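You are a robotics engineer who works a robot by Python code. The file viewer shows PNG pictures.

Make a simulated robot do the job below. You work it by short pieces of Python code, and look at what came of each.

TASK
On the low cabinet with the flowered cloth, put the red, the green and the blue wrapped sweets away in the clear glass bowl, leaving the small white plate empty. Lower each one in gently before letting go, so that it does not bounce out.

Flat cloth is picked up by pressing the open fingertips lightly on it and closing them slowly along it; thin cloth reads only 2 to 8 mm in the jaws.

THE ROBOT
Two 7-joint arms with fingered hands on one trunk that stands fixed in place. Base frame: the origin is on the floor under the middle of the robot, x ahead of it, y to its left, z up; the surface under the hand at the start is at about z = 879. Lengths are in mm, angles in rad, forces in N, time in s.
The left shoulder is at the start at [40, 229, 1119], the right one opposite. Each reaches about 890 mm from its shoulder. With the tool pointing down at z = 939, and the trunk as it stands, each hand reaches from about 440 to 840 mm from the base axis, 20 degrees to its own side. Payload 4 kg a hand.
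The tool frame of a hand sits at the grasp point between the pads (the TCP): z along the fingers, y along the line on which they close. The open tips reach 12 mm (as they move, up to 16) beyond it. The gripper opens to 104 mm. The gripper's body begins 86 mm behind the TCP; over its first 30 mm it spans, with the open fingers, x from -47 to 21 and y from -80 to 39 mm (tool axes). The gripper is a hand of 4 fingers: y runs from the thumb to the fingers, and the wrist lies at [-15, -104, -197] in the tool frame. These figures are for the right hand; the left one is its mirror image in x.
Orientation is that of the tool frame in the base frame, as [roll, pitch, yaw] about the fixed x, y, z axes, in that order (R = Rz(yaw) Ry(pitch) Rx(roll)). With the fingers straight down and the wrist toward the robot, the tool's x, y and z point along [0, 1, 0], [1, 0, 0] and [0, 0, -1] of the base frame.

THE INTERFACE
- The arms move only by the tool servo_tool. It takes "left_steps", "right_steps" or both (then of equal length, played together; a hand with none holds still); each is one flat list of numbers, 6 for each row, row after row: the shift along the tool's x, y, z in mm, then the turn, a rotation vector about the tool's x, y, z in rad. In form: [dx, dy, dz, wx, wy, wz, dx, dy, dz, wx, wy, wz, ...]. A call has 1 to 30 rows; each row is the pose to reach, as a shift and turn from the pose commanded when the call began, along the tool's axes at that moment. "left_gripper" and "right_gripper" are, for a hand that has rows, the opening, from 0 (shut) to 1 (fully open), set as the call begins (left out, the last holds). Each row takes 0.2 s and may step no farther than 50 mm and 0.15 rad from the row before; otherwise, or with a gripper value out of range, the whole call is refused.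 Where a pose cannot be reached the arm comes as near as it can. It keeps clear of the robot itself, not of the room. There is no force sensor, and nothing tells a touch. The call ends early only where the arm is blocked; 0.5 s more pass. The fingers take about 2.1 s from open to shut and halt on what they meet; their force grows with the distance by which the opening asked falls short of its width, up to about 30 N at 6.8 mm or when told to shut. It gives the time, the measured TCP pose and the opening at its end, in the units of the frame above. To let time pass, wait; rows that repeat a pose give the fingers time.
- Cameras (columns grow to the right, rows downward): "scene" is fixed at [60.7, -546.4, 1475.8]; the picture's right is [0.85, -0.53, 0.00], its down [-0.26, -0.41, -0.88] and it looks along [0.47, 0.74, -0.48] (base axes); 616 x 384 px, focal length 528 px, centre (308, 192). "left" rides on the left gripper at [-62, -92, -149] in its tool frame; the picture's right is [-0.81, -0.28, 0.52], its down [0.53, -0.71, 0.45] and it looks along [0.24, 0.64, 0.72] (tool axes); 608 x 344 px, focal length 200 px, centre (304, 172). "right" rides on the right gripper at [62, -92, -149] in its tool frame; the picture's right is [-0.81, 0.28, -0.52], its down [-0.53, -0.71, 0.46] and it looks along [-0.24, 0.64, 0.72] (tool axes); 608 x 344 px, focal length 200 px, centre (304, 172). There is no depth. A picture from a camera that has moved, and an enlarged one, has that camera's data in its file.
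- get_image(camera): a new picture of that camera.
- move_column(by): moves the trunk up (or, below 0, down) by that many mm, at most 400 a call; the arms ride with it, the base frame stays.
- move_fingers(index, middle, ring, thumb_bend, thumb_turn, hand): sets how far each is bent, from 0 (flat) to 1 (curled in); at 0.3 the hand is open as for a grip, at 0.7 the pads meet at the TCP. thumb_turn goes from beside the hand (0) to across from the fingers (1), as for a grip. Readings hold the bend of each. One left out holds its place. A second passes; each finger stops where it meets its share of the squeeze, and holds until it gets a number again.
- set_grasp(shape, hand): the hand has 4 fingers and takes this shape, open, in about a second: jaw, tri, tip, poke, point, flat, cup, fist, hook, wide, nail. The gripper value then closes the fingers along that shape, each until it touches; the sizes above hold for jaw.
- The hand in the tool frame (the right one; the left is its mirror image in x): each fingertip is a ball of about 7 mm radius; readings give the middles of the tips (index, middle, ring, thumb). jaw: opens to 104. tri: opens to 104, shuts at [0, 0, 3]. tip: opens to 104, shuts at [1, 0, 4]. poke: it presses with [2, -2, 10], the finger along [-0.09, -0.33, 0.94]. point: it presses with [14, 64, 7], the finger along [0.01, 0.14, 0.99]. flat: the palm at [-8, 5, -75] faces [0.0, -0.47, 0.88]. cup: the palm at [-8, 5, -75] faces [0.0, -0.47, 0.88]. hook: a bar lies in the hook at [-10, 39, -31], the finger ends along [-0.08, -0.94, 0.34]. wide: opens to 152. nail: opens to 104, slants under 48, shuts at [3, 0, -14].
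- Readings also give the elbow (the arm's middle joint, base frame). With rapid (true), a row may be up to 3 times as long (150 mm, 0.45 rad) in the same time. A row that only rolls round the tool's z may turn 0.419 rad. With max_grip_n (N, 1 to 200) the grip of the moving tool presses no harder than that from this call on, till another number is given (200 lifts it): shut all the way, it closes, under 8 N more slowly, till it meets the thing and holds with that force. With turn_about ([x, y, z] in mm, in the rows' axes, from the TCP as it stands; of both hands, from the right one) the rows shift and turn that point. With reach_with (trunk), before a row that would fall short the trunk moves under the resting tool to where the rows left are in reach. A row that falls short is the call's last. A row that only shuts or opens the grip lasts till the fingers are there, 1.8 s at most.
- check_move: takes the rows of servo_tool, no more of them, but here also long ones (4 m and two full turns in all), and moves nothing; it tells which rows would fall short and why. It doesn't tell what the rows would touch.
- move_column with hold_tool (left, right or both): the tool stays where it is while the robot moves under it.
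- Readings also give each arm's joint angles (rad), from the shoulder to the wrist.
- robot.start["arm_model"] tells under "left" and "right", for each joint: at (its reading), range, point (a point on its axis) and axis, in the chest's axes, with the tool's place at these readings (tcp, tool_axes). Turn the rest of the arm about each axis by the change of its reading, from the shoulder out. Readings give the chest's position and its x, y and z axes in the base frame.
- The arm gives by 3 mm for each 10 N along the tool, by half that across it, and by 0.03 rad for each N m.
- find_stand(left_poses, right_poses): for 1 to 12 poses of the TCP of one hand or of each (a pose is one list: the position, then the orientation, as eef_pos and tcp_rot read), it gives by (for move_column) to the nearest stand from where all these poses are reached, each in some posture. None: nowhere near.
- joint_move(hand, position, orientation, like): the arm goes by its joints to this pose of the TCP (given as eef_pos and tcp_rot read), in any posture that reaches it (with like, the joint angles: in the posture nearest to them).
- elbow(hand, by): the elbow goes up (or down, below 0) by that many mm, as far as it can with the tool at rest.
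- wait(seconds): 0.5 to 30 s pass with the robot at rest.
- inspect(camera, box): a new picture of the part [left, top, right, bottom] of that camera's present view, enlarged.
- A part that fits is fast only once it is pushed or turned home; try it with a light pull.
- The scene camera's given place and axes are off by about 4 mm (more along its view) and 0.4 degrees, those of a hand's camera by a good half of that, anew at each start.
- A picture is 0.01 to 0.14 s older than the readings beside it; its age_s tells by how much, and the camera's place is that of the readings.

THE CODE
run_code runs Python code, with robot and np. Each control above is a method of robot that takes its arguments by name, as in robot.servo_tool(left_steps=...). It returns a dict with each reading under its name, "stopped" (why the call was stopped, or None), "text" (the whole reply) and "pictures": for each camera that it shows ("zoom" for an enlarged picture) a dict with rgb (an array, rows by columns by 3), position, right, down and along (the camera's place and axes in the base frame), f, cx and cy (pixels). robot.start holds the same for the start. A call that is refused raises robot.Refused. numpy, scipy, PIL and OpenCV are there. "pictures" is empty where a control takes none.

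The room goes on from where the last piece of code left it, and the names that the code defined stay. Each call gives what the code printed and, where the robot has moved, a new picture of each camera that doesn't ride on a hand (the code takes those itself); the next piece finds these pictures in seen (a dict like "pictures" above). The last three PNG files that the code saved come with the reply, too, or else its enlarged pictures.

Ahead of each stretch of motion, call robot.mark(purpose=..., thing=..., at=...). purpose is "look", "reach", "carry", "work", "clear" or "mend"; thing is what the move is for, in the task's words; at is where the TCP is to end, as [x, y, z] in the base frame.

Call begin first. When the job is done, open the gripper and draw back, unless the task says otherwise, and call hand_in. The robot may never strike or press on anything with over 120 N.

Request:
begin()

```text
The code runs in /workdir/runs/start0.
time_s: 0.0
left_eef_pos: [560.1, 287.0, 1225.2]
left_tcp_rot: [-3.141, -0.002, 1.572]
left_grip_width: 103.6
left_shape: jaw
left_bend: [0.3, 0.3, 0.3, 0.3, 0.97]
left_fingertips: [[-5.8, 58.5, 2.5], [10.7, 58.5, 3.2], [28.4, 59.3, 0.2], [0.6, -59.0, 1.9]]
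left_joint angles: [1.676, 0.7, -0.686, 1.58, 1.105, -2.035, 0.578]
left_elbow: [314.1, 435.4, 1170.0]
right_eef_pos: [571.8, -254.1, 1256.3]
right_tcp_rot: [3.141, 0.003, 1.568]
right_grip_width: 103.6
right_shape: jaw
right_bend: [0.3, 0.3, 0.3, 0.3, 0.97]
right_fingertips: [[5.8, 57.9, 3.2], [-10.6, 58.3, 3.8], [-27.9, 59.6, 0.2], [0.2, -58.8, 2.2]]
right_joint angles: [2.169, 0.764, -1.422, 1.459, -1.627, 1.674, -2.454]
right_elbow: [261.6, -448.8, 1274.2]
trunk travel left (down, up): [-325.0, 182.0]
chest position: [14.9, -0.4, 1119.8]
chest axes: [[0.9999, 0.0, -0.0137], [0.0, 1.0, 0.0], [0.0137, 0.0, 0.9999]]
at 0 s; pictures: scene
```

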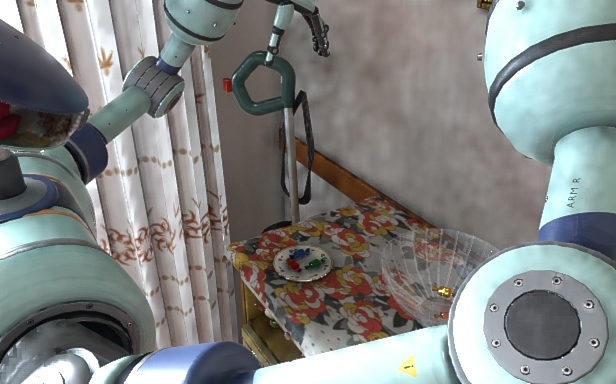

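```python
from PIL import Image
import json
print(robot.start.keys())
print(robot.start['arm_model'])
def save(p,name,scale=1):
    im=Image.fromarray(np.asarray(p['rgb']).astype(np.uint8))
    if scale!=1: im=im.resize((int(im.width*scale),int(im.height*scale)),Image.LANCZOS)
    im.save(name)
def info(p): return {k:(np.round(v,4).tolist() if k!='rgb' else v.shape) for k,v in p.items()}
S0=robot.start['pictures']['scene']; print(info(S0))
L0=robot.get_image(camera='left')['pictures']['left']; print(info(L0))
R0=robot.get_image(camera='right')['pictures']['right']; print(info(R0))
Z0=robot.inspect(camera='scene',box=[255,225,355,295])['pictures']['zoom']; print(info(Z0))
save(L0,'L0.png',2);save(R0,'R0.png',2);save(Z0,'Z0.png')
```

```text
dict_keys(['stopped', 'text', 'time_s', 'left_eef_pos', 'left_tcp_rot', 'left_grip_width', 'left_shape', 'left_bend', 'left_fingertips', 'left_joint angles', 'left_elbow', 'right_eef_pos', 'right_tcp_rot', 'right_grip_width', 'right_shape', 'right_bend', 'right_fingertips', 'right_joint angles', 'right_elbow', 'trunk travel left (down, up)', 'chest position', 'chest axes', 'pictures', 'arm_model'])
{'left': {'at': [1.67482, 0.69918, -0.68539, 1.57952, 1.10532, -2.0354, 0.57823], 'range': [[-1.15192, 2.96706], [-0.40143, 2.56563], [-2.56563, 2.56563], [0.03491, 2.51327], [-2.86234, 2.86234], [-2.00713, 2.00713], [-3.00197, 3.00197]], 'point': [[24.7, 157.9, 0.7], [24.7, 228.9, 0.7], [103.3, 295.4, 10.0], [296.1, 435.9, 56.5], [350.3, 405.9, 141.8], [416.2, 300.7, 316.9], [450.4, 300.9, 273.8]], 'axis': [[0.0, -1.0, 0.0], [-0.1175, 0.0, 0.9931], [-0.7601, -0.6436, -0.0899], [0.5691, -0.5925, -0.5701], [-0.307, 0.4901, -0.8158], [-0.4262, -0.8372, -0.3426], [-0.6232, -0.0027, 0.7821]], 'slides': [False, False, False, False, False, False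, False], 'tcp': [525.9, 286.3, 122.5], 'tool_axes': [[-0.0015, 1.0, 0.0023], [0.9996, 0.0014, 0.0271], [0.0271, 0.0023, -0.9996]]}, 'right': {'at': [2.17032, 0.76515, -1.42244, 1.45979, -1.62734, 1.67342, -2.45341], 'range': [[-1.15192, 2.96706], [-0.40143, 2.56563], [-2.56563, 2.56563], [0.03491, 2.51327], [-2.86234, 2.86234], [-2.00713, 2.00713], [-3.00197, 3.00197]], 'point': [[24.7, -157.9, 0.7], [24.7, -228.9, 0.7], [85.7, -300.5, 43.6], [242.4, -445.8, 159.4], [312.9, -405.4, 226.5], [428.2, -269.7, 346.2], [462.5, -269.8, 303.1]], 'axis': [[0.0, -1.0, 0.0], [0.5755, 0.0, -0.8178], [0.5899, -0.6927, 0.415], [-0.6528, -0.1066, 0.75], [0.5377, 0.6322, 0.5579], [-0.4959, 0.7722, -0.3972], [0.6232, -0.0021, -0.782]], 'slides': [False, False, False, False, False, False, False], 'tcp': [538.0, -255.2, 151.8], 'tool_axes': [[0.0011, 1.0, -0.0018], [0.9996, -0.001, 0.0271], [0.0271, -0.0018, -0.9996]]}}
{'position': [60.7, -546.4, 1475.8], 'right': [0.8457, -0.5337, 0.0], 'down': [-0.2561, -0.4058, -0.8774], 'along': [0.4682, 0.742, -0.4798], 'f': 527.5, 'cx': 308.0, 'cy': 192.0, 'age_s': 0.106, 'rgb': (384, 616, 3)}
{'position': [466.3, 223.8, 1374.0], 'right': [-0.2746, -0.809, -0.5198], 'down': [-0.7133, 0.5339, -0.454], 'along': [0.6447, 0.2462, -0.7237], 'f': 200.0, 'cx': 304.0, 'cy': 172.0, 'age_s': 0.11, 'rgb': (344, 608, 3)}
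{'position': [479.9, -194.7, 1404.8], 'right': [0.2753, -0.8092, 0.5191], 'down': [-0.7141, -0.5336, -0.4531], 'along': [0.6436, -0.2459, -0.7248], 'f': 200.0, 'cx': 304.0, 'cy': 172.0, 'age_s': 0.119, 'rgb': (344, 608, 3)}
{'position': [60.7, -546.4, 1475.8], 'right': [0.8457, -0.5337, 0.0], 'down': [-0.2561, -0.4058, -0.8774], 'along': [0.4682, 0.742, -0.4798], 'f': 2893.8, 'cx': 324.5, 'cy': -181.0, 'age_s': 0.106, 'rgb': (384, 616, 3)}
at 0 s; pictures: L0.png, R0.png, Z0.png
```

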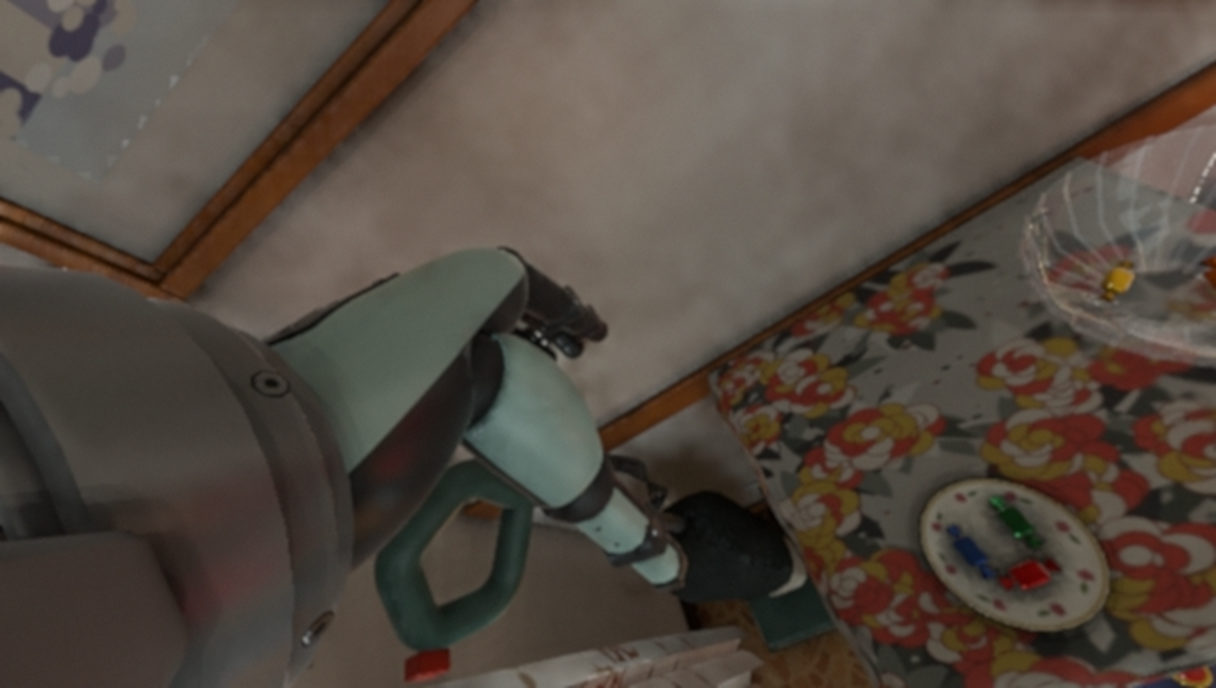

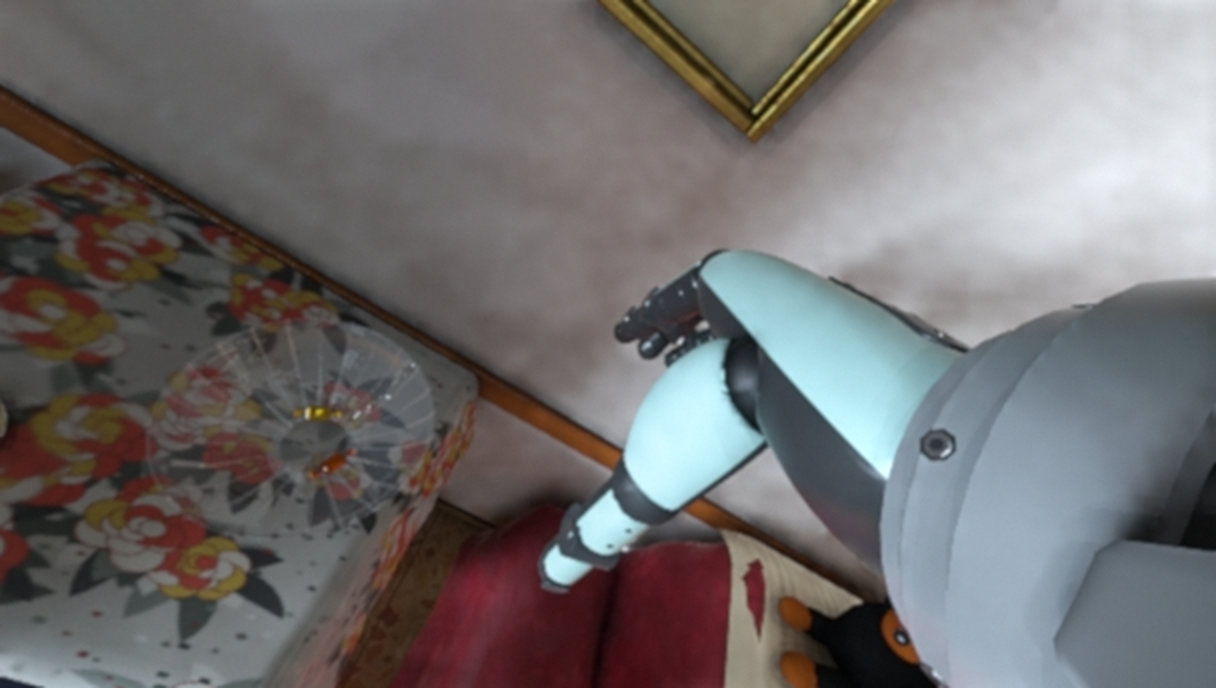

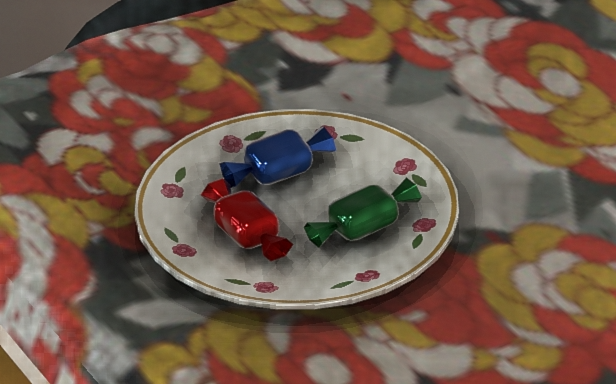

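```python
ZL=robot.inspect(camera='left',box=[450,230,570,325])['pictures']['zoom']; print(info(ZL))
ZR=robot.inspect(camera='right',box=[50,140,250,285])['pictures']['zoom']; print(info(ZR))
ZB=robot.inspect(camera='scene',box=[360,210,520,335])['pictures']['zoom']; print(info(ZB))
save(ZL,'ZL.png',2);save(ZR,'ZR.png',2);save(ZB,'ZB.png',2)
```

```text
{'position': [466.3, 223.8, 1374.0], 'right': [-0.2746, -0.809, -0.5198], 'down': [-0.7133, 0.5339, -0.454], 'along': [0.6447, 0.2462, -0.7237], 'f': 724.1, 'cx': -441.9, 'cy': -210.0, 'age_s': 0.11, 'rgb': (344, 608, 3)}
{'position': [479.9, -194.7, 1404.8], 'right': [0.2753, -0.8092, 0.5191], 'down': [-0.7141, -0.5336, -0.4531], 'along': [0.6436, -0.2459, -0.7248], 'f': 474.4, 'cx': 669.4, 'cy': 75.9, 'age_s': 0.119, 'rgb': (344, 608, 3)}
{'position': [60.7, -546.4, 1475.8], 'right': [0.8457, -0.5337, 0.0], 'down': [-0.2561, -0.4058, -0.8774], 'along': [0.4682, 0.742, -0.4798], 'f': 1620.5, 'cx': -97.5, 'cy': -55.3, 'age_s': 0.106, 'rgb': (384, 616, 3)}
at 0 s; pictures: ZL.png, ZR.png, ZB.png
```

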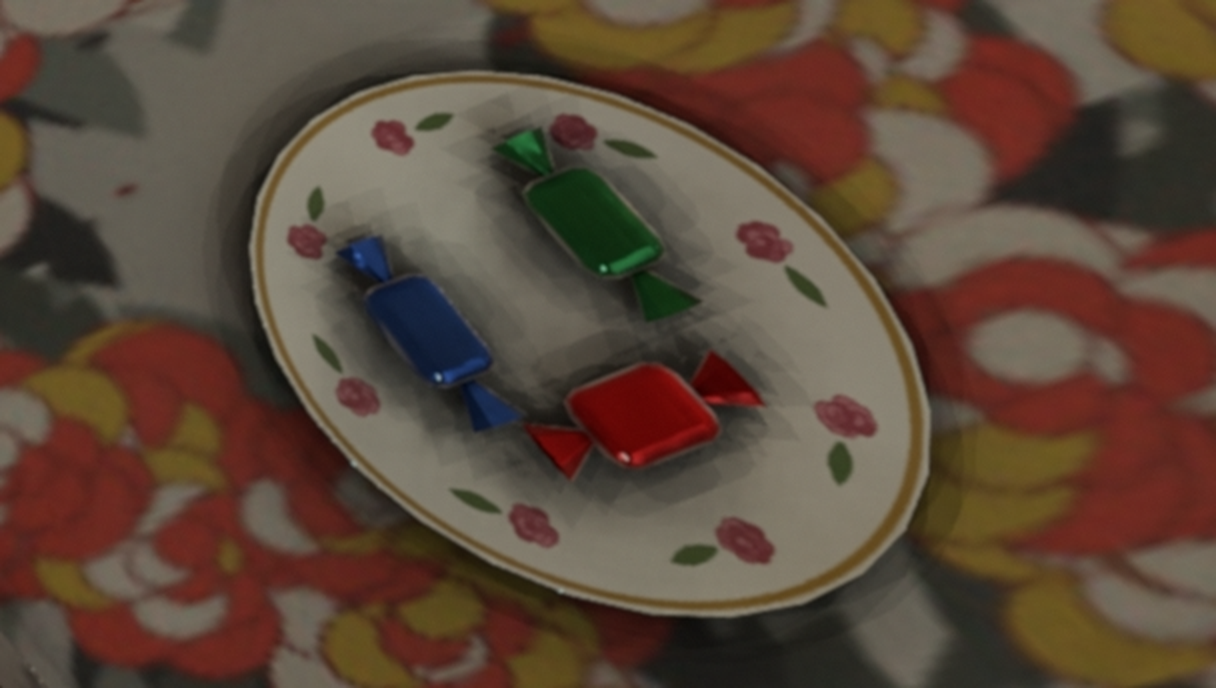

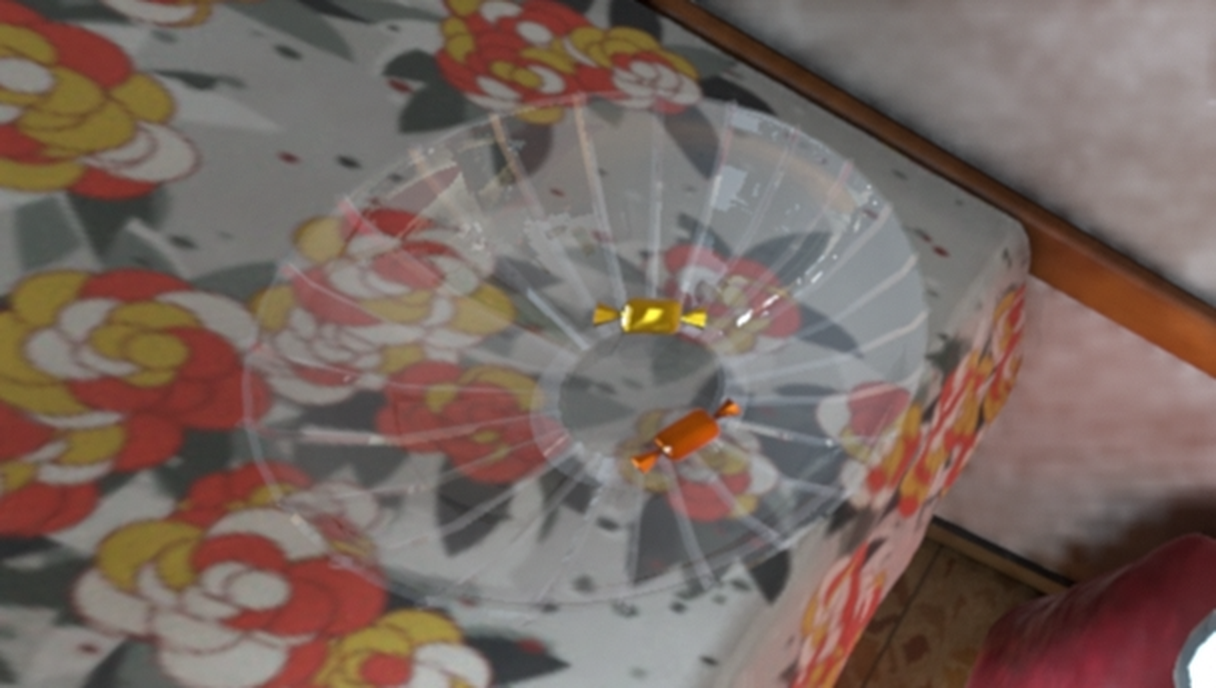

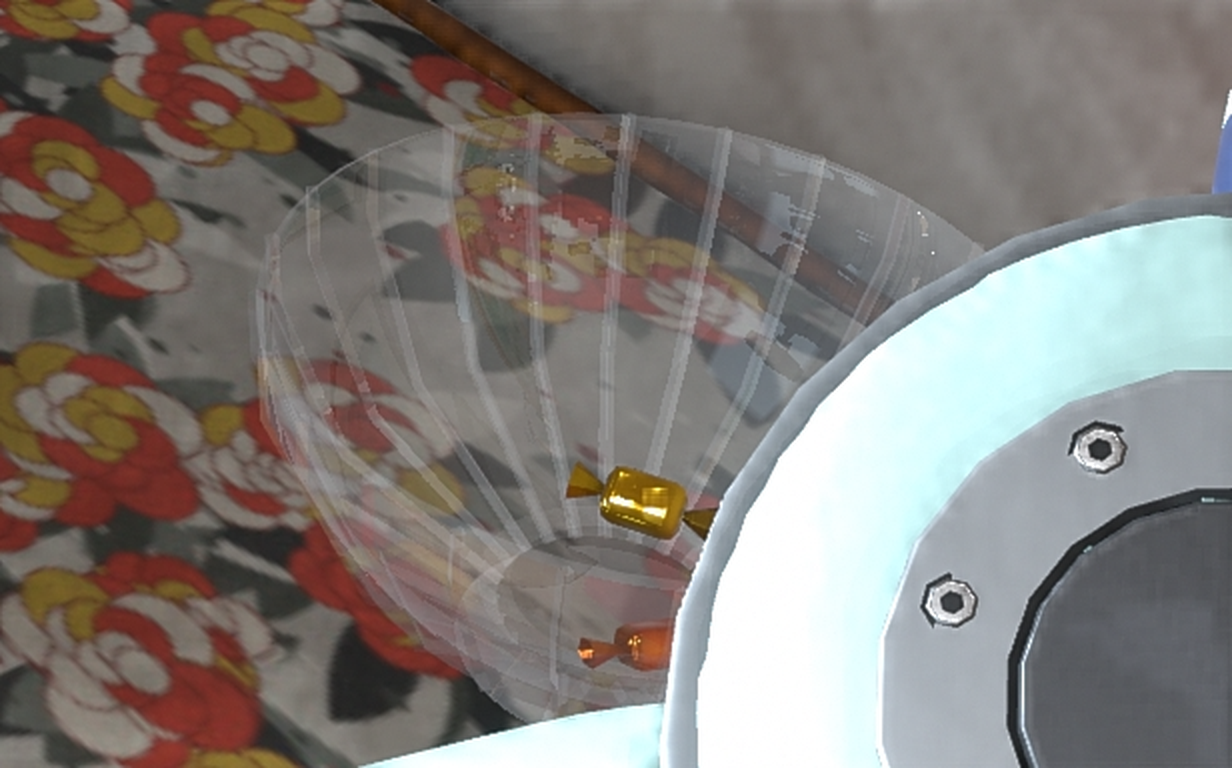

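```python
def ray(p,u,v):
    d=np.array(p['along'])+np.array(p['right'])*(u-p['cx'])/p['f']+np.array(p['down'])*(v-p['cy'])/p['f']
    return np.array(p['position'],float),d/np.linalg.norm(d)
def tri(*obs):
    A=np.zeros((3,3));b=np.zeros(3);rs=[]
    for p,u,v in obs:
        o,d=ray(p,u,v);M=np.eye(3)-np.outer(d,d);A+=M;b+=M@o;rs.append((o,M))
    x=np.linalg.solve(A,b)
    return x,[round(float(np.linalg.norm(M@(x-o))),1) for o,M in rs]
def onz(p,u,v,z):
    o,d=ray(p,u,v);return o+d*(z-o[2])/d[2]
def proj(p,X):
    r=np.array(X,float)-np.array(p['position']);z=r@np.array(p['along'])
    return np.array([p['cx']+p['f']*(r@np.array(p['right']))/z,p['cy']+p['f']*(r@np.array(p['down']))/z])
np.set_printoptions(precision=1,suppress=True)
pairs={'blue':((278,156),(428,330)),'green':((363,211),(593,222)),'red':((246,219),(643,414)),
'blue n1':((311,146),(382,280)),'blue n2':((248,168),(470,385)),
'green n1':((396,199),(544,172)),'green n2':((333,226),(640,275)),
'red n1':((222,200),(586,440)),'red n2':((268,238),(700,388)),
'rose a':((405,166),(392,137)),'rose b':((424,225),(573,131)),'rose c':((368,276),(765,241)),'rose d':((266,287),(846,416)),'rose e':((184,250),(745,540)),'rose f':((172,190),(533,525)),'rose g':((231,144),(358,396)),'rose h':((326,133),(307,241))}
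for k,(a,b) in pairs.items():
    print(k,*tri((Z0,*a),(ZL,b[0]/2,b[1]/2)))
print('yellow',*tri((ZB,643/2,502/2),(ZR,651/2,316/2),(L0,1119/2,280/2)))
print('orange n',*tri((ZB,612/2,651/2),(ZR,659/2,452/2)))
```

```text
blue [478.4 152.2 898.8] [3.7, 3.7]
green [485.6 110.2 898.8] [3.9, 3.9]
red [452.  129.1 897.2] [3.4, 3.4]
blue n1 [490.8 152.5 897.9] [4.6, 4.6]
blue n2 [466.7 152.7 898.1] [3.6, 3.6]
green n1 [497.9 110.1 898.6] [4.6, 4.6]
green n2 [473.9 110.2 897.3] [3.8, 3.8]
red n1 [450.8 141.7 897.8] [2.9, 2.9]
red n2 [452.9 116.9 896.8] [3.6, 3.6]
rose a [515.3 129.5 893.9] [3.9, 3.9]
rose b [502.5  98.5 893.5] [3.8, 3.8]
rose c [471.8  85.8 893.4] [3.9, 3.9]
rose d [441.1  98.8 893.4] [3.7, 3.7]
rose e [428.5 129.7 893.7] [3.5, 3.5]
rose f [441.3 160.3 894.2] [3.5, 3.5]
rose g [471.9 172.7 894.2] [3.5, 3.5]
rose h [502.6 160.1 894.5] [3.8, 3.8]
yellow [613.9 -87.7 910.6] [4.1, 2.9, 4.6]
orange n [ 565.8 -128.7  916.7] [1.4, 1.4]
at 0 s; pictures: none, as the robot has not moved
```

```python
import cv2
def ortho(p,z,xr,yr,s):
    # top view: up=+x, left=+y
    xs=np.arange(xr[1],xr[0],-s);ys=np.arange(yr[1],yr[0],-s)
    X,Y=np.meshgrid(xs,ys,indexing='ij')
    r=np.stack([X,Y,np.full_like(X,z)],-1)-np.array(p['position'])
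    d=r@np.array(p['along'])
    u=p['cx']+p['f']*(r@np.array(p['right']))/d;v=p['cy']+p['f']*(r@np.array(p['down']))/d
    return cv2.remap(np.asarray(p['rgb']).astype(np.uint8),(u-0.5).astype(np.float32),(v-0.5).astype(np.float32),cv2.INTER_CUBIC)
ZS2=robot.inspect(camera='scene',box=[220,190,520,370])['pictures']['zoom']
ZL2=robot.inspect(camera='left',box=[340,60,608,344])['pictures']['zoom']
ZR2=robot.inspect(camera='right',box=[0,70,260,344])['pictures']['zoom']
xr=(330,800);yr=(-280,300)
ims=[ortho(p,879,xr,yr,1.0) for p in (ZS2,ZL2,ZR2)]
for i,im in enumerate(ims): Image.fromarray(im).resize((1160,940),Image.LANCZOS).save(f'o{i}.png')
```

```text
at 0 s; pictures: o0.png, o1.png, o2.png
```

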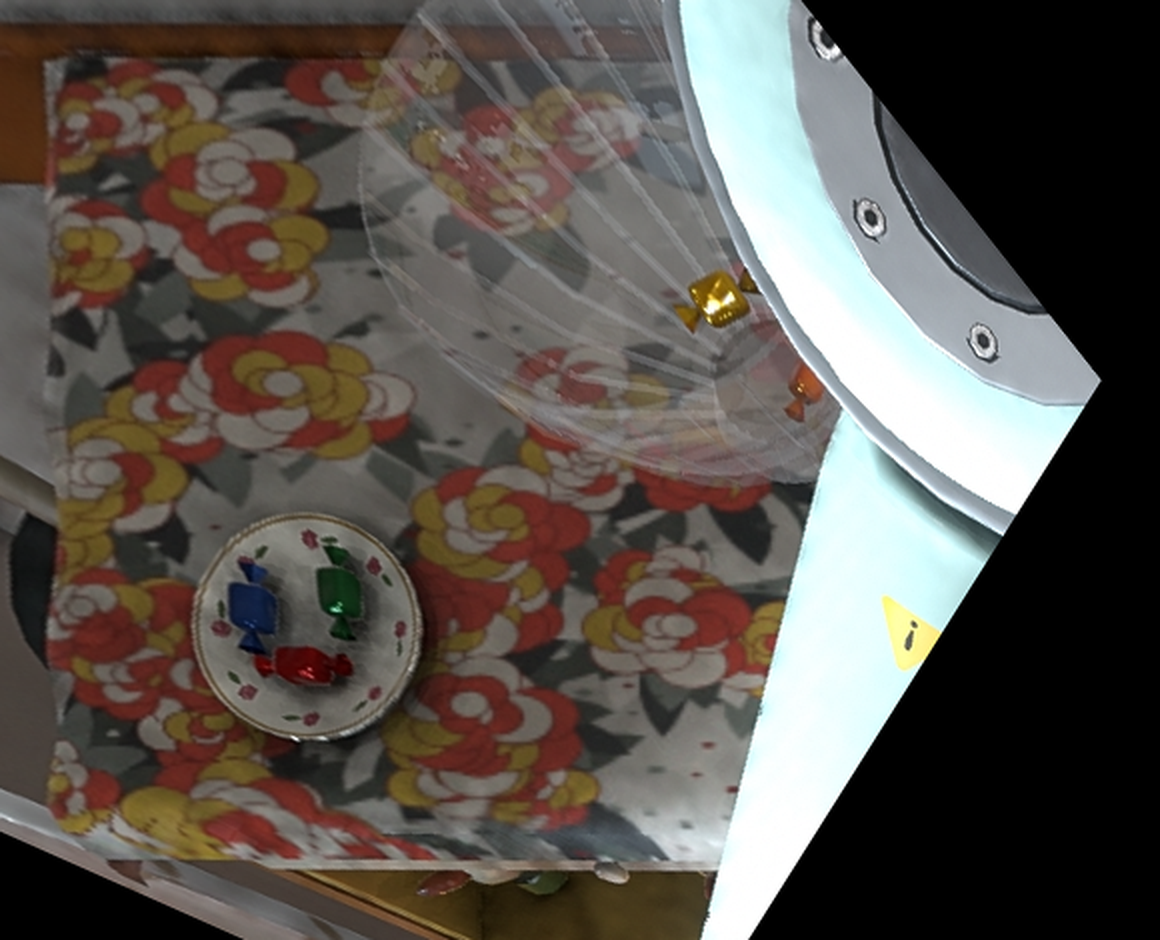

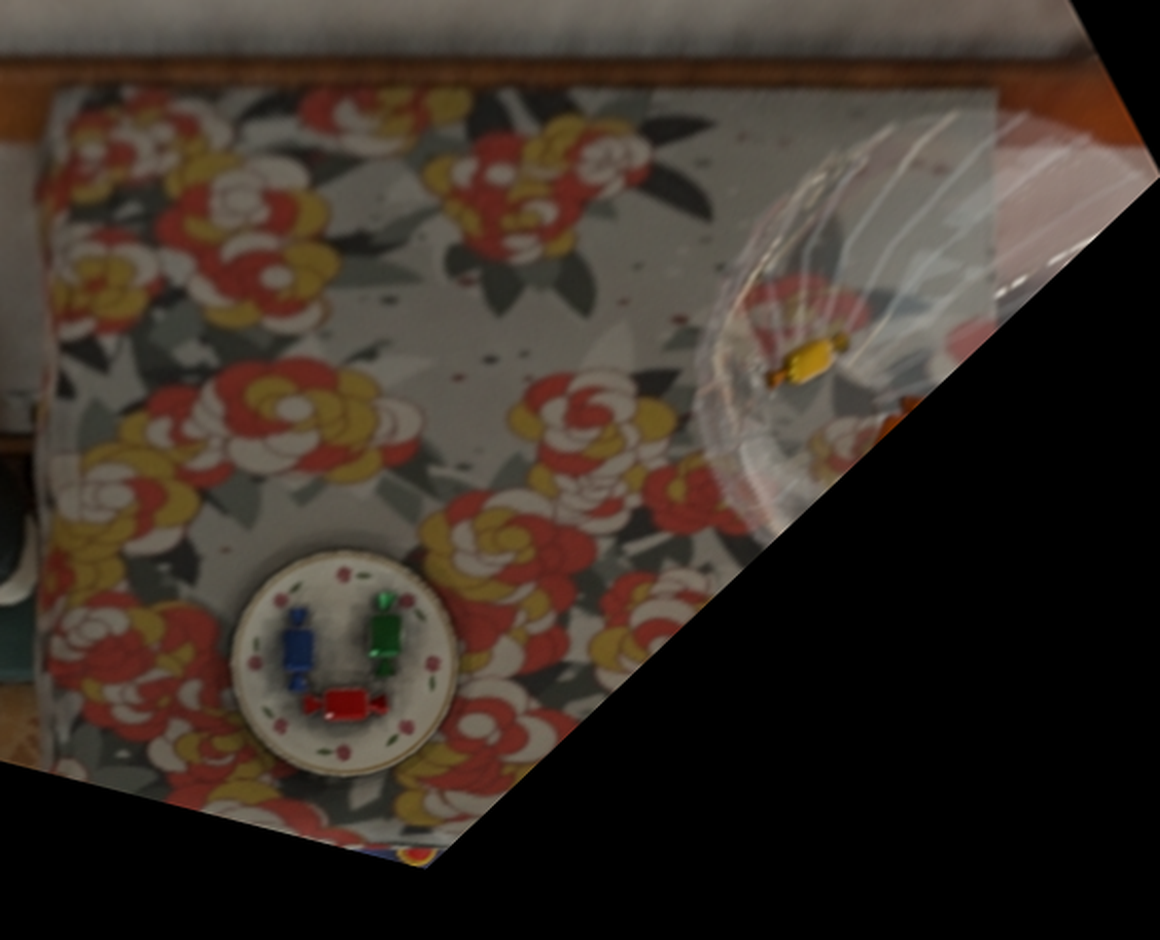

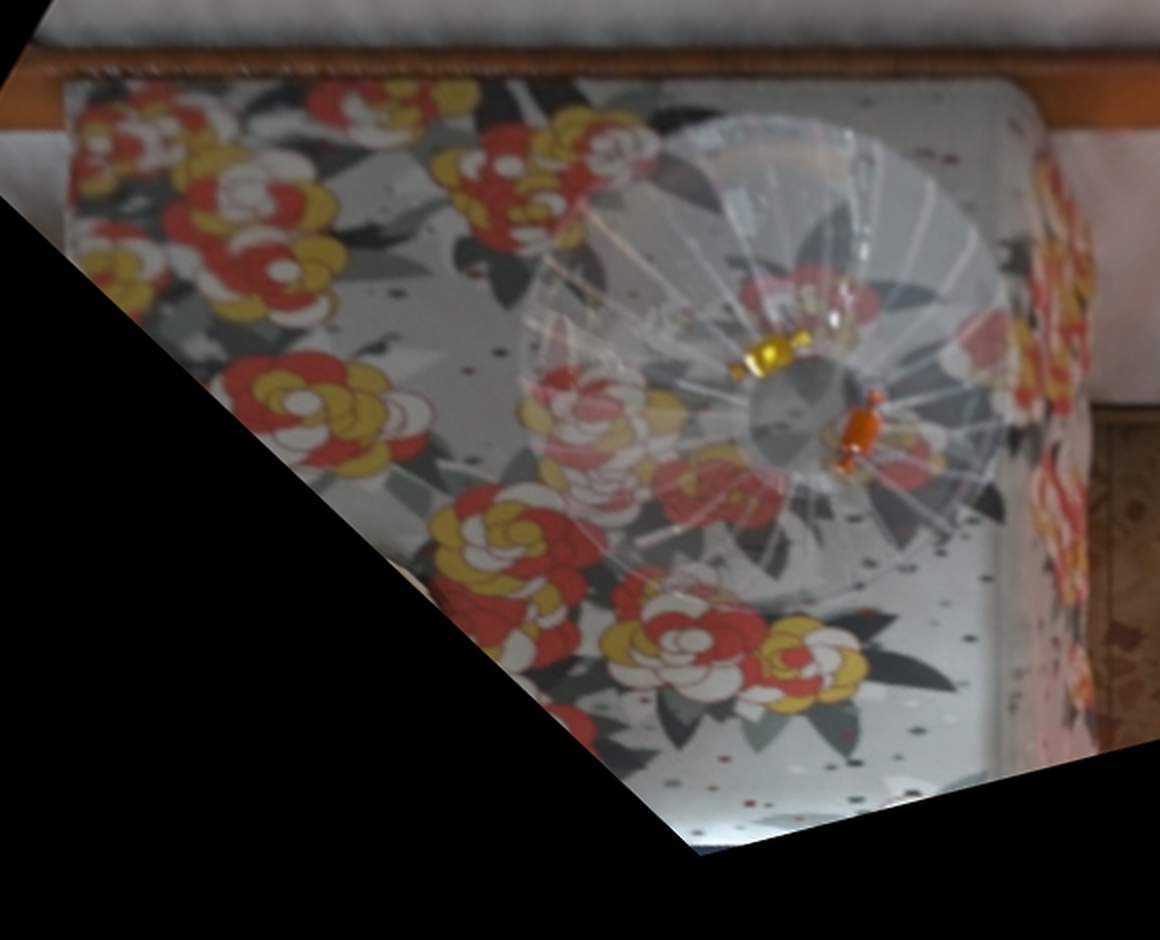

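```python
from scipy.optimize import least_squares
from scipy.spatial.transform import Rotation as Rot
def feat(im):
    f=im.astype(np.float32);g=cv2.GaussianBlur(f,(0,0),1.0)
    l=np.log(g+8);l=l-cv2.GaussianBlur(l,(0,0),8)
    return l
def match(pa,pb,z,xr,yr,excl,step=25,h=18,S=20,thr=0.75,s=1.0):
    A=ortho(pa,z,xr,yr,s);B=ortho(pb,z,xr,yr,s);fa,fb=feat(A),feat(B);out=[]
    for i in range(h+S,A.shape[0]-h-S,step):
        for j in range(h+S,A.shape[1]-h-S,step):
            x=xr[1]-i*s;y=yr[1]-j*s
            if excl(x,y):continue
            if (A[i-h:i+h+1,j-h:j+h+1].sum(-1)==0).any():continue
            r=cv2.matchTemplate(fb[i-h-S:i+h+S+1,j-h-S:j+h+S+1],fa[i-h:i+h+1,j-h:j+h+1],cv2.TM_CCOEFF_NORMED)
            _,m,_,(c,rr)=cv2.minMaxLoc(r)
            if m<thr or min(c,rr)==0 or max(c,rr)==2*S:continue
            dc=0.5*(r[rr,c-1]-r[rr,c+1])/(r[rr,c-1]-2*m+r[rr,c+1]);dr=0.5*(r[rr-1,c]-r[rr+1,c])/(r[rr-1,c]-2*m+r[rr+1,c])
            x2=x-(rr+dr-S)*s;y2=y-(c+dc-S)*s
            if (B[int(i+rr-S)-h:int(i+rr-S)+h+1,int(j+c-S)-h:int(j+c-S)+h+1].sum(-1)==0).any():continue
            out.append((proj(pa,[x,y,z]),proj(pb,[x2,y2,z]),(x,y,x2-x,y2-y,m)))
    return out
xr=(330,800);yr=(-280,300)
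ex=lambda x,y: x>735 or x<405 or y>245 or y<-195 or np.hypot(x-475,y-135)<85
mLS=match(ZL2,ZS2,879,xr,yr,lambda x,y:ex(x,y) or y<-60)
mLR=match(ZL2,ZR2,879,xr,yr,lambda x,y:ex(x,y) or (y<-40 and x>520))
mRS=match(ZR2,ZS2,879,xr,yr,lambda x,y:ex(x,y) or y<-60)
for m in (mLS,mLR,mRS):
    a=np.array([k[2] for k in m]);print(len(m),np.median(a,0),a.std(0))
def corr(p,e):
    Rm=np.array([p['right'],p['down'],p['along']],float).T
    U,_,Vt=np.linalg.svd(Rm);Rm=U@Vt
    R2=Rm@Rot.from_rotvec(e[3:6]).as_matrix()
    q=dict(p);q['position']=np.array(p['position'])+Rm@e[:3];q['right'],q['down'],q['along']=R2.T
    return q
CAM={'s':0,'l':1,'r':2}
planar=[]  # (cam a, pic a, uv list, cam b, pic b, uv list)
def addp(ca,pa,cb,pb,m): planar.append((ca,pa,np.array([k[0] for k in m]),cb,pb,np.array([k[1] for k in m])))
addp('l',ZL2,'s',ZS2,mLS);addp('l',ZL2,'r',ZR2,mLR);addp('r',ZR2,'s',ZS2,mRS)
def onzs(p,uv,z):
    d=np.array(p['along'])+np.outer((uv[:,0]-p['cx'])/p['f'],p['right'])+np.outer((uv[:,1]-p['cy'])/p['f'],p['down'])
    o=np.array(p['position']);return o+d*((z-o[2])/d[:,2])[:,None]
extra=[]
def res(x):
    E=x[:18].reshape(3,6);z=x[18];r=[]
    for ca,pa,ua,cb,pb,ub in planar:
        d=(onzs(corr(pa,E[CAM[ca]]),ua,z)-onzs(corr(pb,E[CAM[cb]]),ub,z))[:,:2]
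        r.append(d.ravel()/1.0)
    for f in extra: r.append(f(E,z))
    r.append(E[0]/np.array([3,3,5,.005,.005,.005]))
    for k in (1,2): r.append(E[k]/np.array([1.8,1.8,2.5,.003,.003,.003]))
    r.append([(z-879)/3])
    return np.concatenate(r)
def solve():
    global E,ZT
    s=least_squares(res,np.r_[np.zeros(18),879.],loss='soft_l1',x_scale=np.r_[np.tile([1,1,1,.002,.002,.002],3),1])
    E=s.x[:18].reshape(3,6);ZT=s.x[18]
    print(np.c_[E[:,:3],np.degrees(E[:,3:])].round(2).tolist(),ZT,np.median(np.abs(s.fun)))
solve()
C=lambda c,p:corr(p,E[CAM[c]])
for k,(a,b) in pairs.items():
    print(k,*tri((C('s',Z0),*a),(C('l',ZL),b[0]/2,b[1]/2)))
print('yellow',*tri((C('s',ZB),643/2,502/2),(C('r',ZR),651/2,316/2),(C('l',L0),1119/2,280/2)))
print('orange n',*tri((C('s',ZB),612/2,651/2),(C('r',ZR),659/2,452/2)))
```

```text
77 [612.  137.   12.6   5.8   1. ] [72.9 80.3  1.2  1.2  0.1]
70 [637.   62.    3.3  -4.2   1. ] [65.5 73.7  0.4  0.7  0.1]
58 [637.   87.    9.6   9.7   0.9] [78.  75.8  1.2  0.7  0.1]
[[-0.6, -0.15, -5.74, -0.37, -0.22, 0.19], [0.54, -1.86, -0.61, -0.06, -0.02, -0.1], [-2.55, -0.39, -0.16, -0.2, -0.09, 0.08]] 878.1596278224492 0.16131933441573665
blue [476.1 151.  892.3] [0.0, 0.0]
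green [483.4 108.5 892.6] [0.1, 0.1]
red [449.4 127.5 891. ] [0.2, 0.2]
blue n1 [488.7 151.3 891.3] [0.9, 0.9]
blue n2 [464.3 151.4 891.6] [0.0, 0.0]
green n1 [495.9 108.5 892.4] [0.8, 0.8]
green n2 [471.6 108.5 891.2] [0.0, 0.0]
red n1 [448.2 140.3 891.5] [0.7, 0.7]
red n2 [450.4 115.1 890.6] [0.1, 0.1]
rose a [513.4 128.1 887.5] [0.1, 0.1]
rose b [500.5  96.8 887.3] [0.1, 0.1]
rose c [469.5  83.8 887.4] [0.1, 0.1]
rose d [438.4  96.8 887.4] [0.0, 0.0]
rose e [425.6 128.1 887.5] [0.1, 0.1]
rose f [438.6 159.1 887.7] [0.1, 0.1]
rose g [469.5 171.8 887.4] [0.1, 0.1]
rose h [500.6 159.1 887.8] [0.0, 0.0]
yellow [612.8 -88.1 906.9] [0.4, 0.5, 0.3]
orange n [ 566.2 -125.2  904.3] [0.6, 0.6]
at 0 s; pictures: none, as the robot has not moved
```

```python
def fitcirc(obs,x0):
    def r(x):
        o=[]
        for p,uv in obs:
            P=onzs(p,np.array(uv,float),x[2]);o.append(np.hypot(P[:,0]-x[0],P[:,1]-x[1])-x[3])
        return np.concatenate(o)
    s=least_squares(r,x0,loss='soft_l1');return s.x,s.fun
rimR=np.array([(245,385),(290,265),(345,200),(415,148),(495,113),(580,95),(735,102),(850,160),(915,260),(928,330),(780,548),(700,585),(540,605),(300,524)])/2
rimS=np.array([(252,320),(270,235),(310,188),(375,150),(450,127),(535,114),(627,115),(727,129),(822,157),(910,200),(980,245)])/2
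print('bowl rim',*fitcirc([(C('r',ZR),rimR),(C('s',ZB),rimS)],[590,-110,970,100]))
fR=np.array([(559,400),(590,350),(690,335),(724,375),(620,460),(575,440)])/2
fS=np.array([(497,575),(530,548),(590,535),(650,543),(690,562)])/2
print('bowl floor',*fitcirc([(C('r',ZR),fR),(C('s',ZB),fS)],[590,-110,890,25]))
pS=np.array([(135,212),(300,109),(459,205),(298,307),(180,143),(410,138),(400,286),(180,277)])
pL=np.array([(250,250),(480,71),(930,435),(720,617),(355,465),(560,593),(800,205),(320,113)])/2
print('plate rim',*fitcirc([(C('s',Z0),pS),(C('l',ZL),pL)],[470,128,890,55]))
ZS6=robot.inspect(camera='scene',box=[265,235,345,285])['pictures']['zoom']
ZL6=robot.inspect(camera='left',box=[462,243,552,300])['pictures']['zoom']
save(ZS6,'ZS6.png',2);save(ZL6,'ZL6.png',2)
o=ortho(C('l',ZL6),892,(410,530),(68,188),0.125);Image.fromarray(o).save('o.png')
```

```text
bowl rim [ 589.1 -102.9  984.    98.8] [ 0.3 -1.3 -1.2 -0.6 -0.4 -0.6  0.9  0.7 -1.   0.7  0.2 -0.6 -3.1  0.2
  2.3  1.5  1.2  0.4 -0.4 -0.  -0.2  0.2  0.2 -0.6  0.6]
bowl floor [ 587.3 -104.3  893.9   29.4] [ 0.3 -0.1 -0.2 -0.2 -0.2 -0.2  1.2 -0.6 -0.9  0.3  0.9]
plate rim [469.6 128.1 888.7  55. ] [-0.1  1.3 -0.2  0.1 -0.4 -0.2  0.9 -0.3 -0.3  0.   0.1  0.2 -0.2  0.3
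 -0.7 -0. ]
at 0 s; pictures: ZS6.png, ZL6.png, o.png
```

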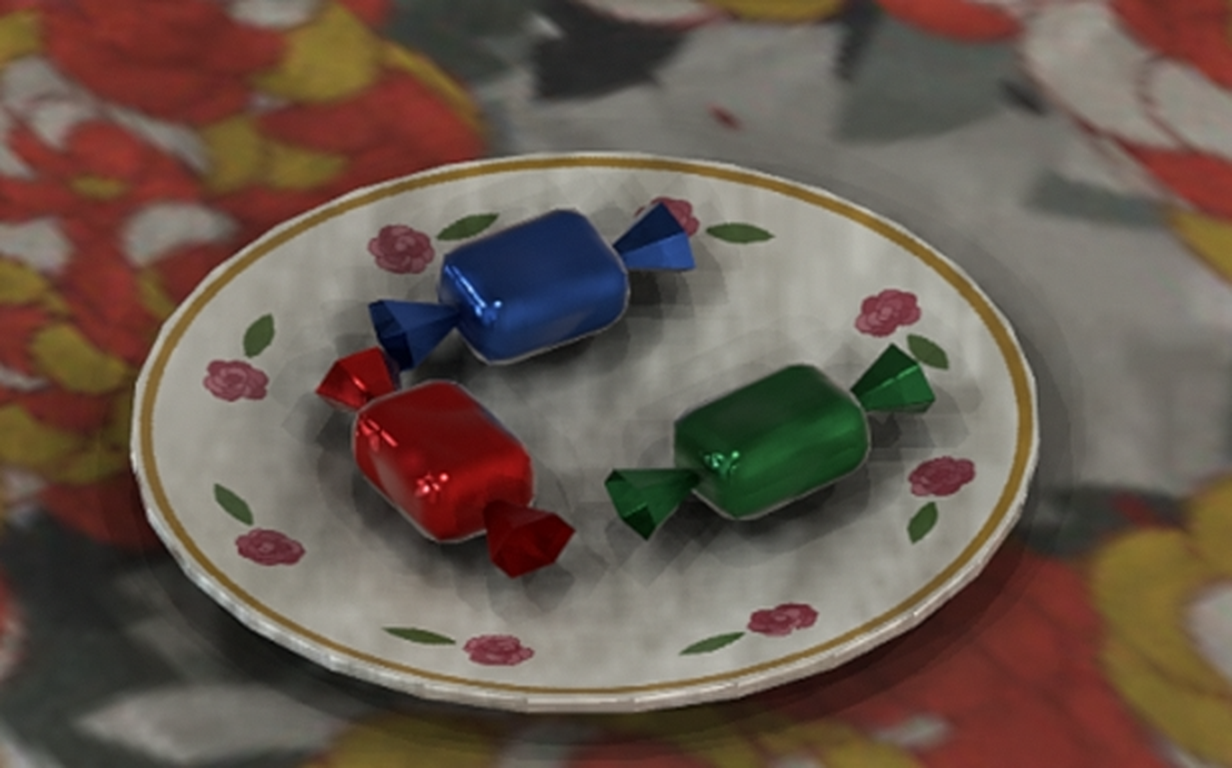

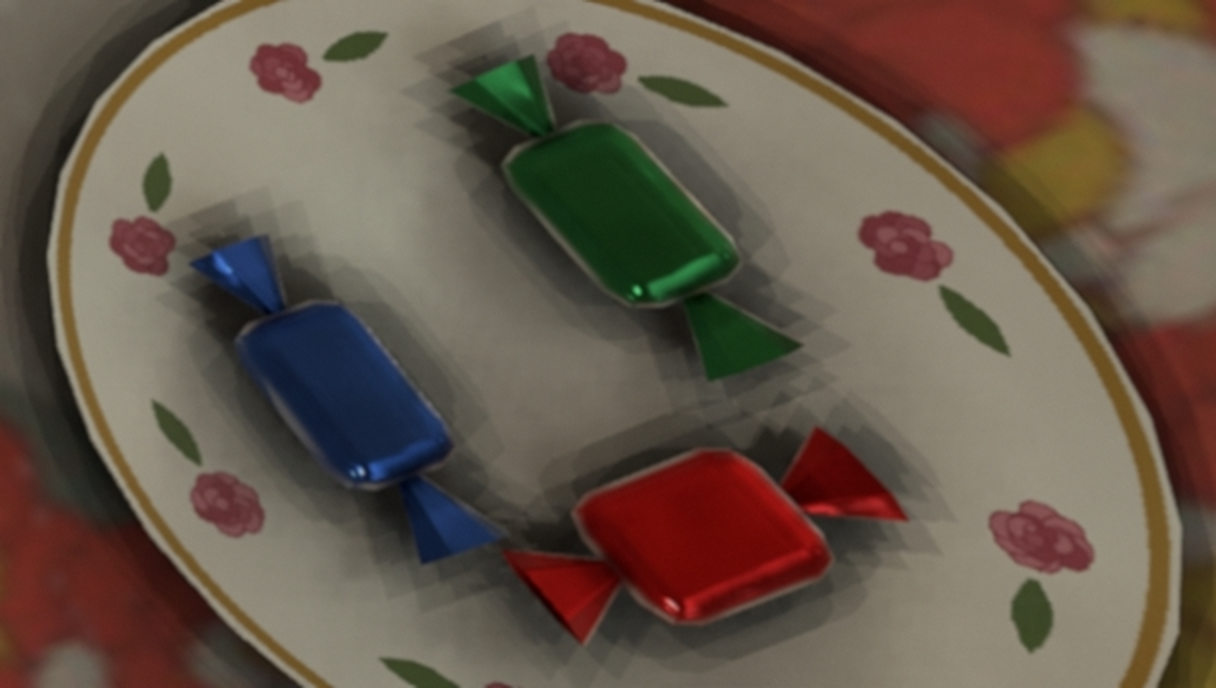

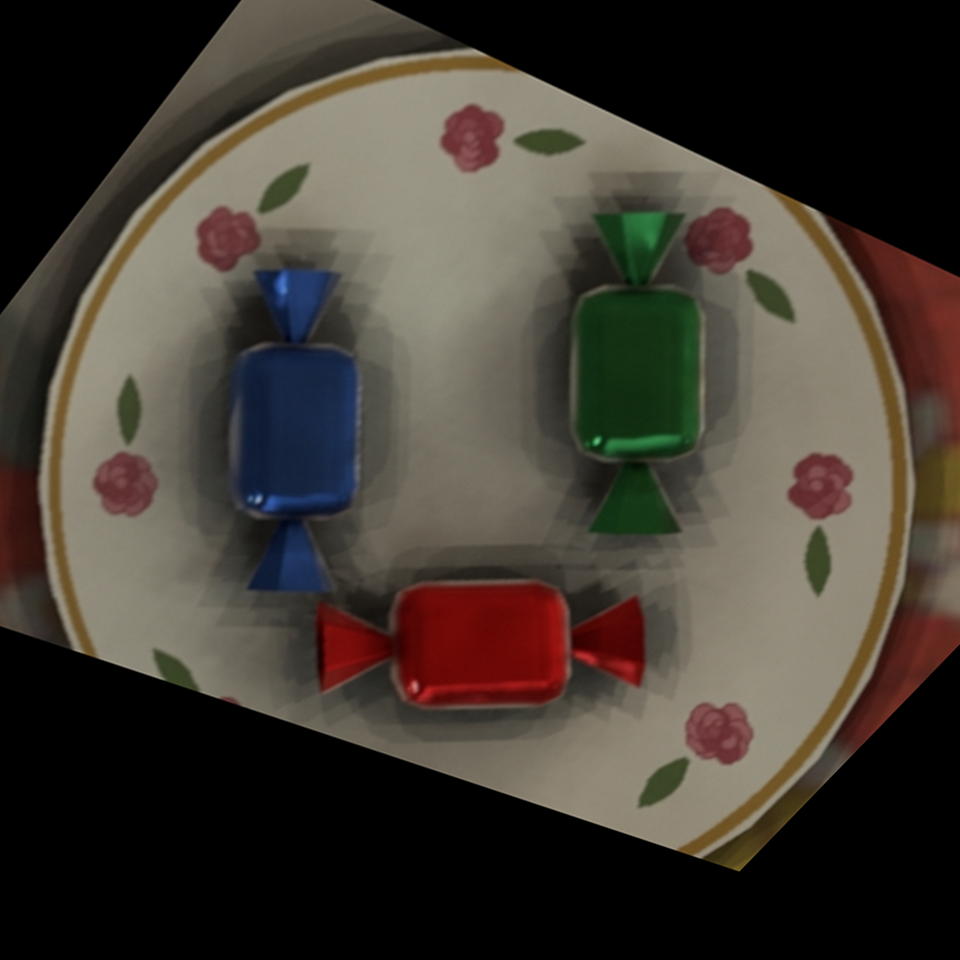

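```python
print('red switch',*tri((C('s',S0),228,85),(C('l',L0),428/2,665/2)))
print('handle centre',*tri((C('s',S0),265,84),(C('l',L0),458/2,555/2)))
for uv in [(205,60),(222,200),(238,340)]:
    print('curtain edge scene',[onz(C('s',S0),*uv,z) for z in (1300,1100,900,600,300)])
for uv in [(740,630),(600,652),(480,680),(760,665)]:
    print('curtain left',[onz(C('l',L0),uv[0]/2,uv[1]/2,z) for z in (1100,900,600,300,0)])
def Rm(rpy): return Rot.from_euler('xyz',rpy).as_matrix()
def Rdown(yaw_deg):  # yaw 0: tool y along +X
    return Rot.from_euler('z',yaw_deg,degrees=True).as_matrix()@np.array([[0,1,0],[1,0,0],[0,0,-1.]]).T
def rpy(R): return Rot.from_matrix(R).as_euler('xyz').tolist()
st=robot.start
cur=[np.array(st['left_eef_pos'],float),Rm(st['left_tcp_rot'])]
def rows(poses,base=None):
    p0,R0=base or cur;out=[]
    for p,R in poses:
        out+=list(R0.T@(np.array(p,float)-p0))+list(Rot.from_matrix(R0.T@R).as_rotvec())
    return [float(v) for v in out]
seq=[([449.5,128,960],Rdown(0)),([449.5,128,896],Rdown(0)),([449.5,128,1020],Rdown(0)),([588,-103,1020],Rdown(-45)),([588,-103,906],Rdown(-45)),([588,-103,1020],Rdown(-45)),
([483,108,1000],Rdown(-90)),([483,108,896],Rdown(-90)),([483,108,1020],Rdown(-90)),([588,-103,1020],Rdown(-70)),([588,-103,906],Rdown(-70))]
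r=robot.check_move(left_steps=rows(seq));print(r['text'])
```

```text
red switch [ 528.5  549.4 1105.4] [0.5, 0.5]
handle centre [ 600.   510.8 1105.8] [4.3, 4.3]
curtain edge scene [array([ 301.9,   86.7, 1300. ]), array([ 575.3,  799.6, 1100. ]), array([ 848.8, 1512.5,  900. ]), array([1259. , 2581.9,  600. ]), array([1669.2, 3651.3,  300. ])]
curtain edge scene [array([ 172.8, -255.4, 1300. ]), array([ 301.8,   74.7, 1100. ]), array([430.8, 404.8, 900. ]), array([624.4, 900. , 600. ]), array([ 817.9, 1395.1,  300. ])]
curtain edge scene [array([ 125.4, -379.6, 1300. ]), array([ 201.4, -188.6, 1100. ]), array([277.4,   2.4, 900. ]), array([391.4, 288.8, 600. ]), array([505.4, 575.3, 300. ])]
curtain left [array([ 476.8,  303.4, 1100. ]), array([483.9, 362.5, 900. ]), array([494.5, 451.1, 600. ]), array([505.1, 539.7, 300. ]), array([515.7, 628.3,   0. ])]
curtain left [array([ 492.8,  396.3, 1100. ]), array([511.5, 522.9, 900. ]), array([539.5, 712.8, 600. ]), array([567.6, 902.7, 300. ]), array([ 595.6, 1092.6,    0. ])]
curtain left [array([ 505.5,  501.3, 1100. ]), array([533.5, 704.3, 900. ]), array([ 575.4, 1008.7,  600. ]), array([ 617.3, 1313.2,  300. ]), array([ 659.3, 1617.6,    0. ])]
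curtain left [array([ 460. ,  300.6, 1100. ]), array([454.9, 357.6, 900. ]), array([447.2, 443.1, 600. ]), array([439.4, 528.5, 300. ]), array([431.7, 614. ,   0. ])]
every row is in reach
left fingertips at the last pose, as now bent (base frame): [[601.0, -160.0, 904.0], [617.0, -155.0, 903.0], [633.0, -150.0, 907.0], [566.0, -48.0, 905.0]]
at 0 s; pictures: scene
```

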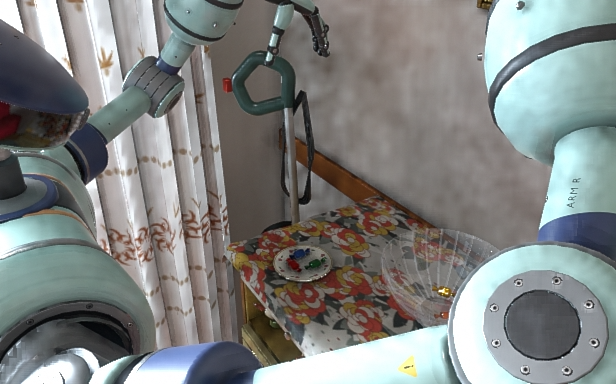

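```python
from scipy.spatial.transform import Slerp
from scipy.interpolate import BSpline
def show(r):
    print({k:r[k] for k in ('stopped','time_s','left_eef_pos','left_tcp_rot','left_grip_width','left_shape','left_bend','left_fingertips','left_elbow','left_joint angles','chest position')})
    R=Rm(r['left_tcp_rot']);print('tips base',np.array(r['left_eef_pos'])+np.array(r['left_fingertips'])@R.T)
def curve(ctrl,n=600):
    ctrl=np.array(ctrl,float);k=min(3,len(ctrl)-1)
    t=np.r_[np.zeros(k),np.linspace(0,1,len(ctrl)-k+1),np.ones(k)]
    P=BSpline(t,ctrl,k)(np.linspace(0,1,n));s=np.r_[0,np.cumsum(np.linalg.norm(np.diff(P,axis=0),axis=1))]
    return P,s
def plan(ctrl,R1,n,rot=(0.0,1.0),R0=None):
    R0=cur[1] if R0 is None else R0
    P,s=curve([cur[0]]+list(ctrl));sl=Slerp([0,1],Rot.from_matrix([R0,R1]));out=[]
    for i in range(1,n+1):
        t=i/n;u=t*t*(3-2*t)
        p=np.array([np.interp(u*s[-1],s,P[:,k]) for k in range(3)])
        w=np.clip((t-rot[0])/(rot[1]-rot[0]),0,1);w=w*w*(3-2*w)
        out.append((p,sl(w).as_matrix()))
    return out
def steps(poses):
    pp=[cur]+list(poses)
    return max(np.linalg.norm(b[0]-a[0]) for a,b in zip(pp,pp[1:])),max(Rot.from_matrix(a[1].T@b[1]).magnitude() for a,b in zip(pp,pp[1:]))
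def go(poses,**kw):
    global cur,last
    r=robot.servo_tool(left_steps=rows(poses),**kw);last=r
    cur=[np.array(poses[-1][0],float),poses[-1][1]]
    show(r)
    if r['stopped'] or np.linalg.norm(np.array(r['left_eef_pos'])-cur[0])>5: print(r['text'])
    return r
RED=np.array([449.5,127.9,891.3]);GRN=np.array([483.4,108.3,891.8]);BLU=np.array([476.1,151.1,891.5])
robot.mark(purpose='reach',thing='red wrapped sweet',at=[449.5,127.9,897])
r=robot.set_grasp(shape='tip',hand='left');show(r);print(r['text'])
ps=plan([[520,230,1130],[450,128,1030],[449.5,128,945]],Rdown(0),14);print(steps(ps))
r=go(ps,left_gripper=0.29)
print(r['pictures'].keys())
L1=robot.get_image(camera='left')['pictures']['left'];save(L1,'L1.png',2)
ZS=robot.inspect(camera='scene',box=[240,190,368,290])['pictures']['zoom'];save(ZS,'ZS.png',2)
```

```text
{'stopped': None, 'time_s': 0.9, 'left_eef_pos': [558.5, 287.4, 1225.5], 'left_tcp_rot': [-3.14, -0.004, 1.572], 'left_grip_width': 103.3, 'left_shape': 'tip', 'left_bend': [0.31, 0.9, 0.93, 0.3, 0.97], 'left_fingertips': [[-1.6, 57.6, 4.0], [9.5, -4.7, -42.1], [25.5, -7.8, -50.8], [0.6, -59.0, 1.9]], 'left_elbow': [314.1, 435.4, 1170.0], 'left_joint angles': [1.674, 0.702, -0.686, 1.581, 1.105, -2.037, 0.578], 'chest position': [14.8, -0.4, 1119.8]}
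tips base [[ 616.1  285.9 1221.4]
 [ 553.9  296.7 1267.6]
 [ 550.8  312.7 1276.4]
 [ 499.5  287.9 1223.7]]
time_s: 0.9
left_eef_pos: [558.5, 287.4, 1225.5]
left_tcp_rot: [-3.14, -0.004, 1.572]
left_grip_width: 103.3
left_shape: tip
left_bend: [0.31, 0.9, 0.93, 0.3, 0.97]
left_fingertips: [[-1.6, 57.6, 4.0], [9.5, -4.7, -42.1], [25.5, -7.8, -50.8], [0.6, -59.0, 1.9]]
left_joint angles: [1.674, 0.702, -0.686, 1.581, 1.105, -2.037, 0.578]
left_elbow: [314.1, 435.4, 1170.0]
right_eef_pos: [572.0, -254.7, 1254.5]
right_tcp_rot: [-3.14, 0.003, 1.568]
right_grip_width: 103.6
right_shape: jaw
right_bend: [0.3, 0.3, 0.3, 0.3, 0.97]
right_fingertips: [[5.8, 57.9, 3.2], [-10.6, 58.3, 3.8], [-27.9, 59.6, 0.2], [0.2, -58.8, 2.2]]
right_joint angles: [2.169, 0.766, -1.422, 1.463, -1.627, 1.674, -2.452]
right_elbow: [261.6, -448.8, 1274.2]
trunk travel left (down, up): [-325.0, 182.0]
chest position: [14.8, -0.4, 1119.8]
chest axes: [[0.9999, 0.0, -0.0136], [0.0, 1.0, 0.0], [0.0136, 0.0, 0.9999]]
(np.float64(36.78801423535934), 0.00025631182976819806)
{'stopped': None, 'time_s': 4.8, 'left_eef_pos': [447.8, 128.5, 948.1], 'left_tcp_rot': [-3.141, -0.002, 1.572], 'left_grip_width': 29.1, 'left_shape': 'tip', 'left_bend': [0.58, 0.93, 0.95, 0.59, 1.0], 'left_fingertips': [[0.1, 22.4, 3.9], [9.3, -3.9, -47.3], [25.4, -6.8, -55.6], [-0.2, -23.4, 2.8]], 'left_elbow': [301.4, 451.1, 1081.1], 'left_joint angles': [1.393, 0.78, -1.262, 2.386, 0.946, -1.758, 1.452], 'chest position': [14.9, -0.4, 1118.6]}
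tips base [[ 470.2  128.6  944.2]
 [ 443.9  137.7  995.4]
 [ 441.   153.8 1003.8]
 [ 424.4  128.3  945.3]]
dict_keys([])
at 5 s; pictures: scene, L1.png, ZS.png
```

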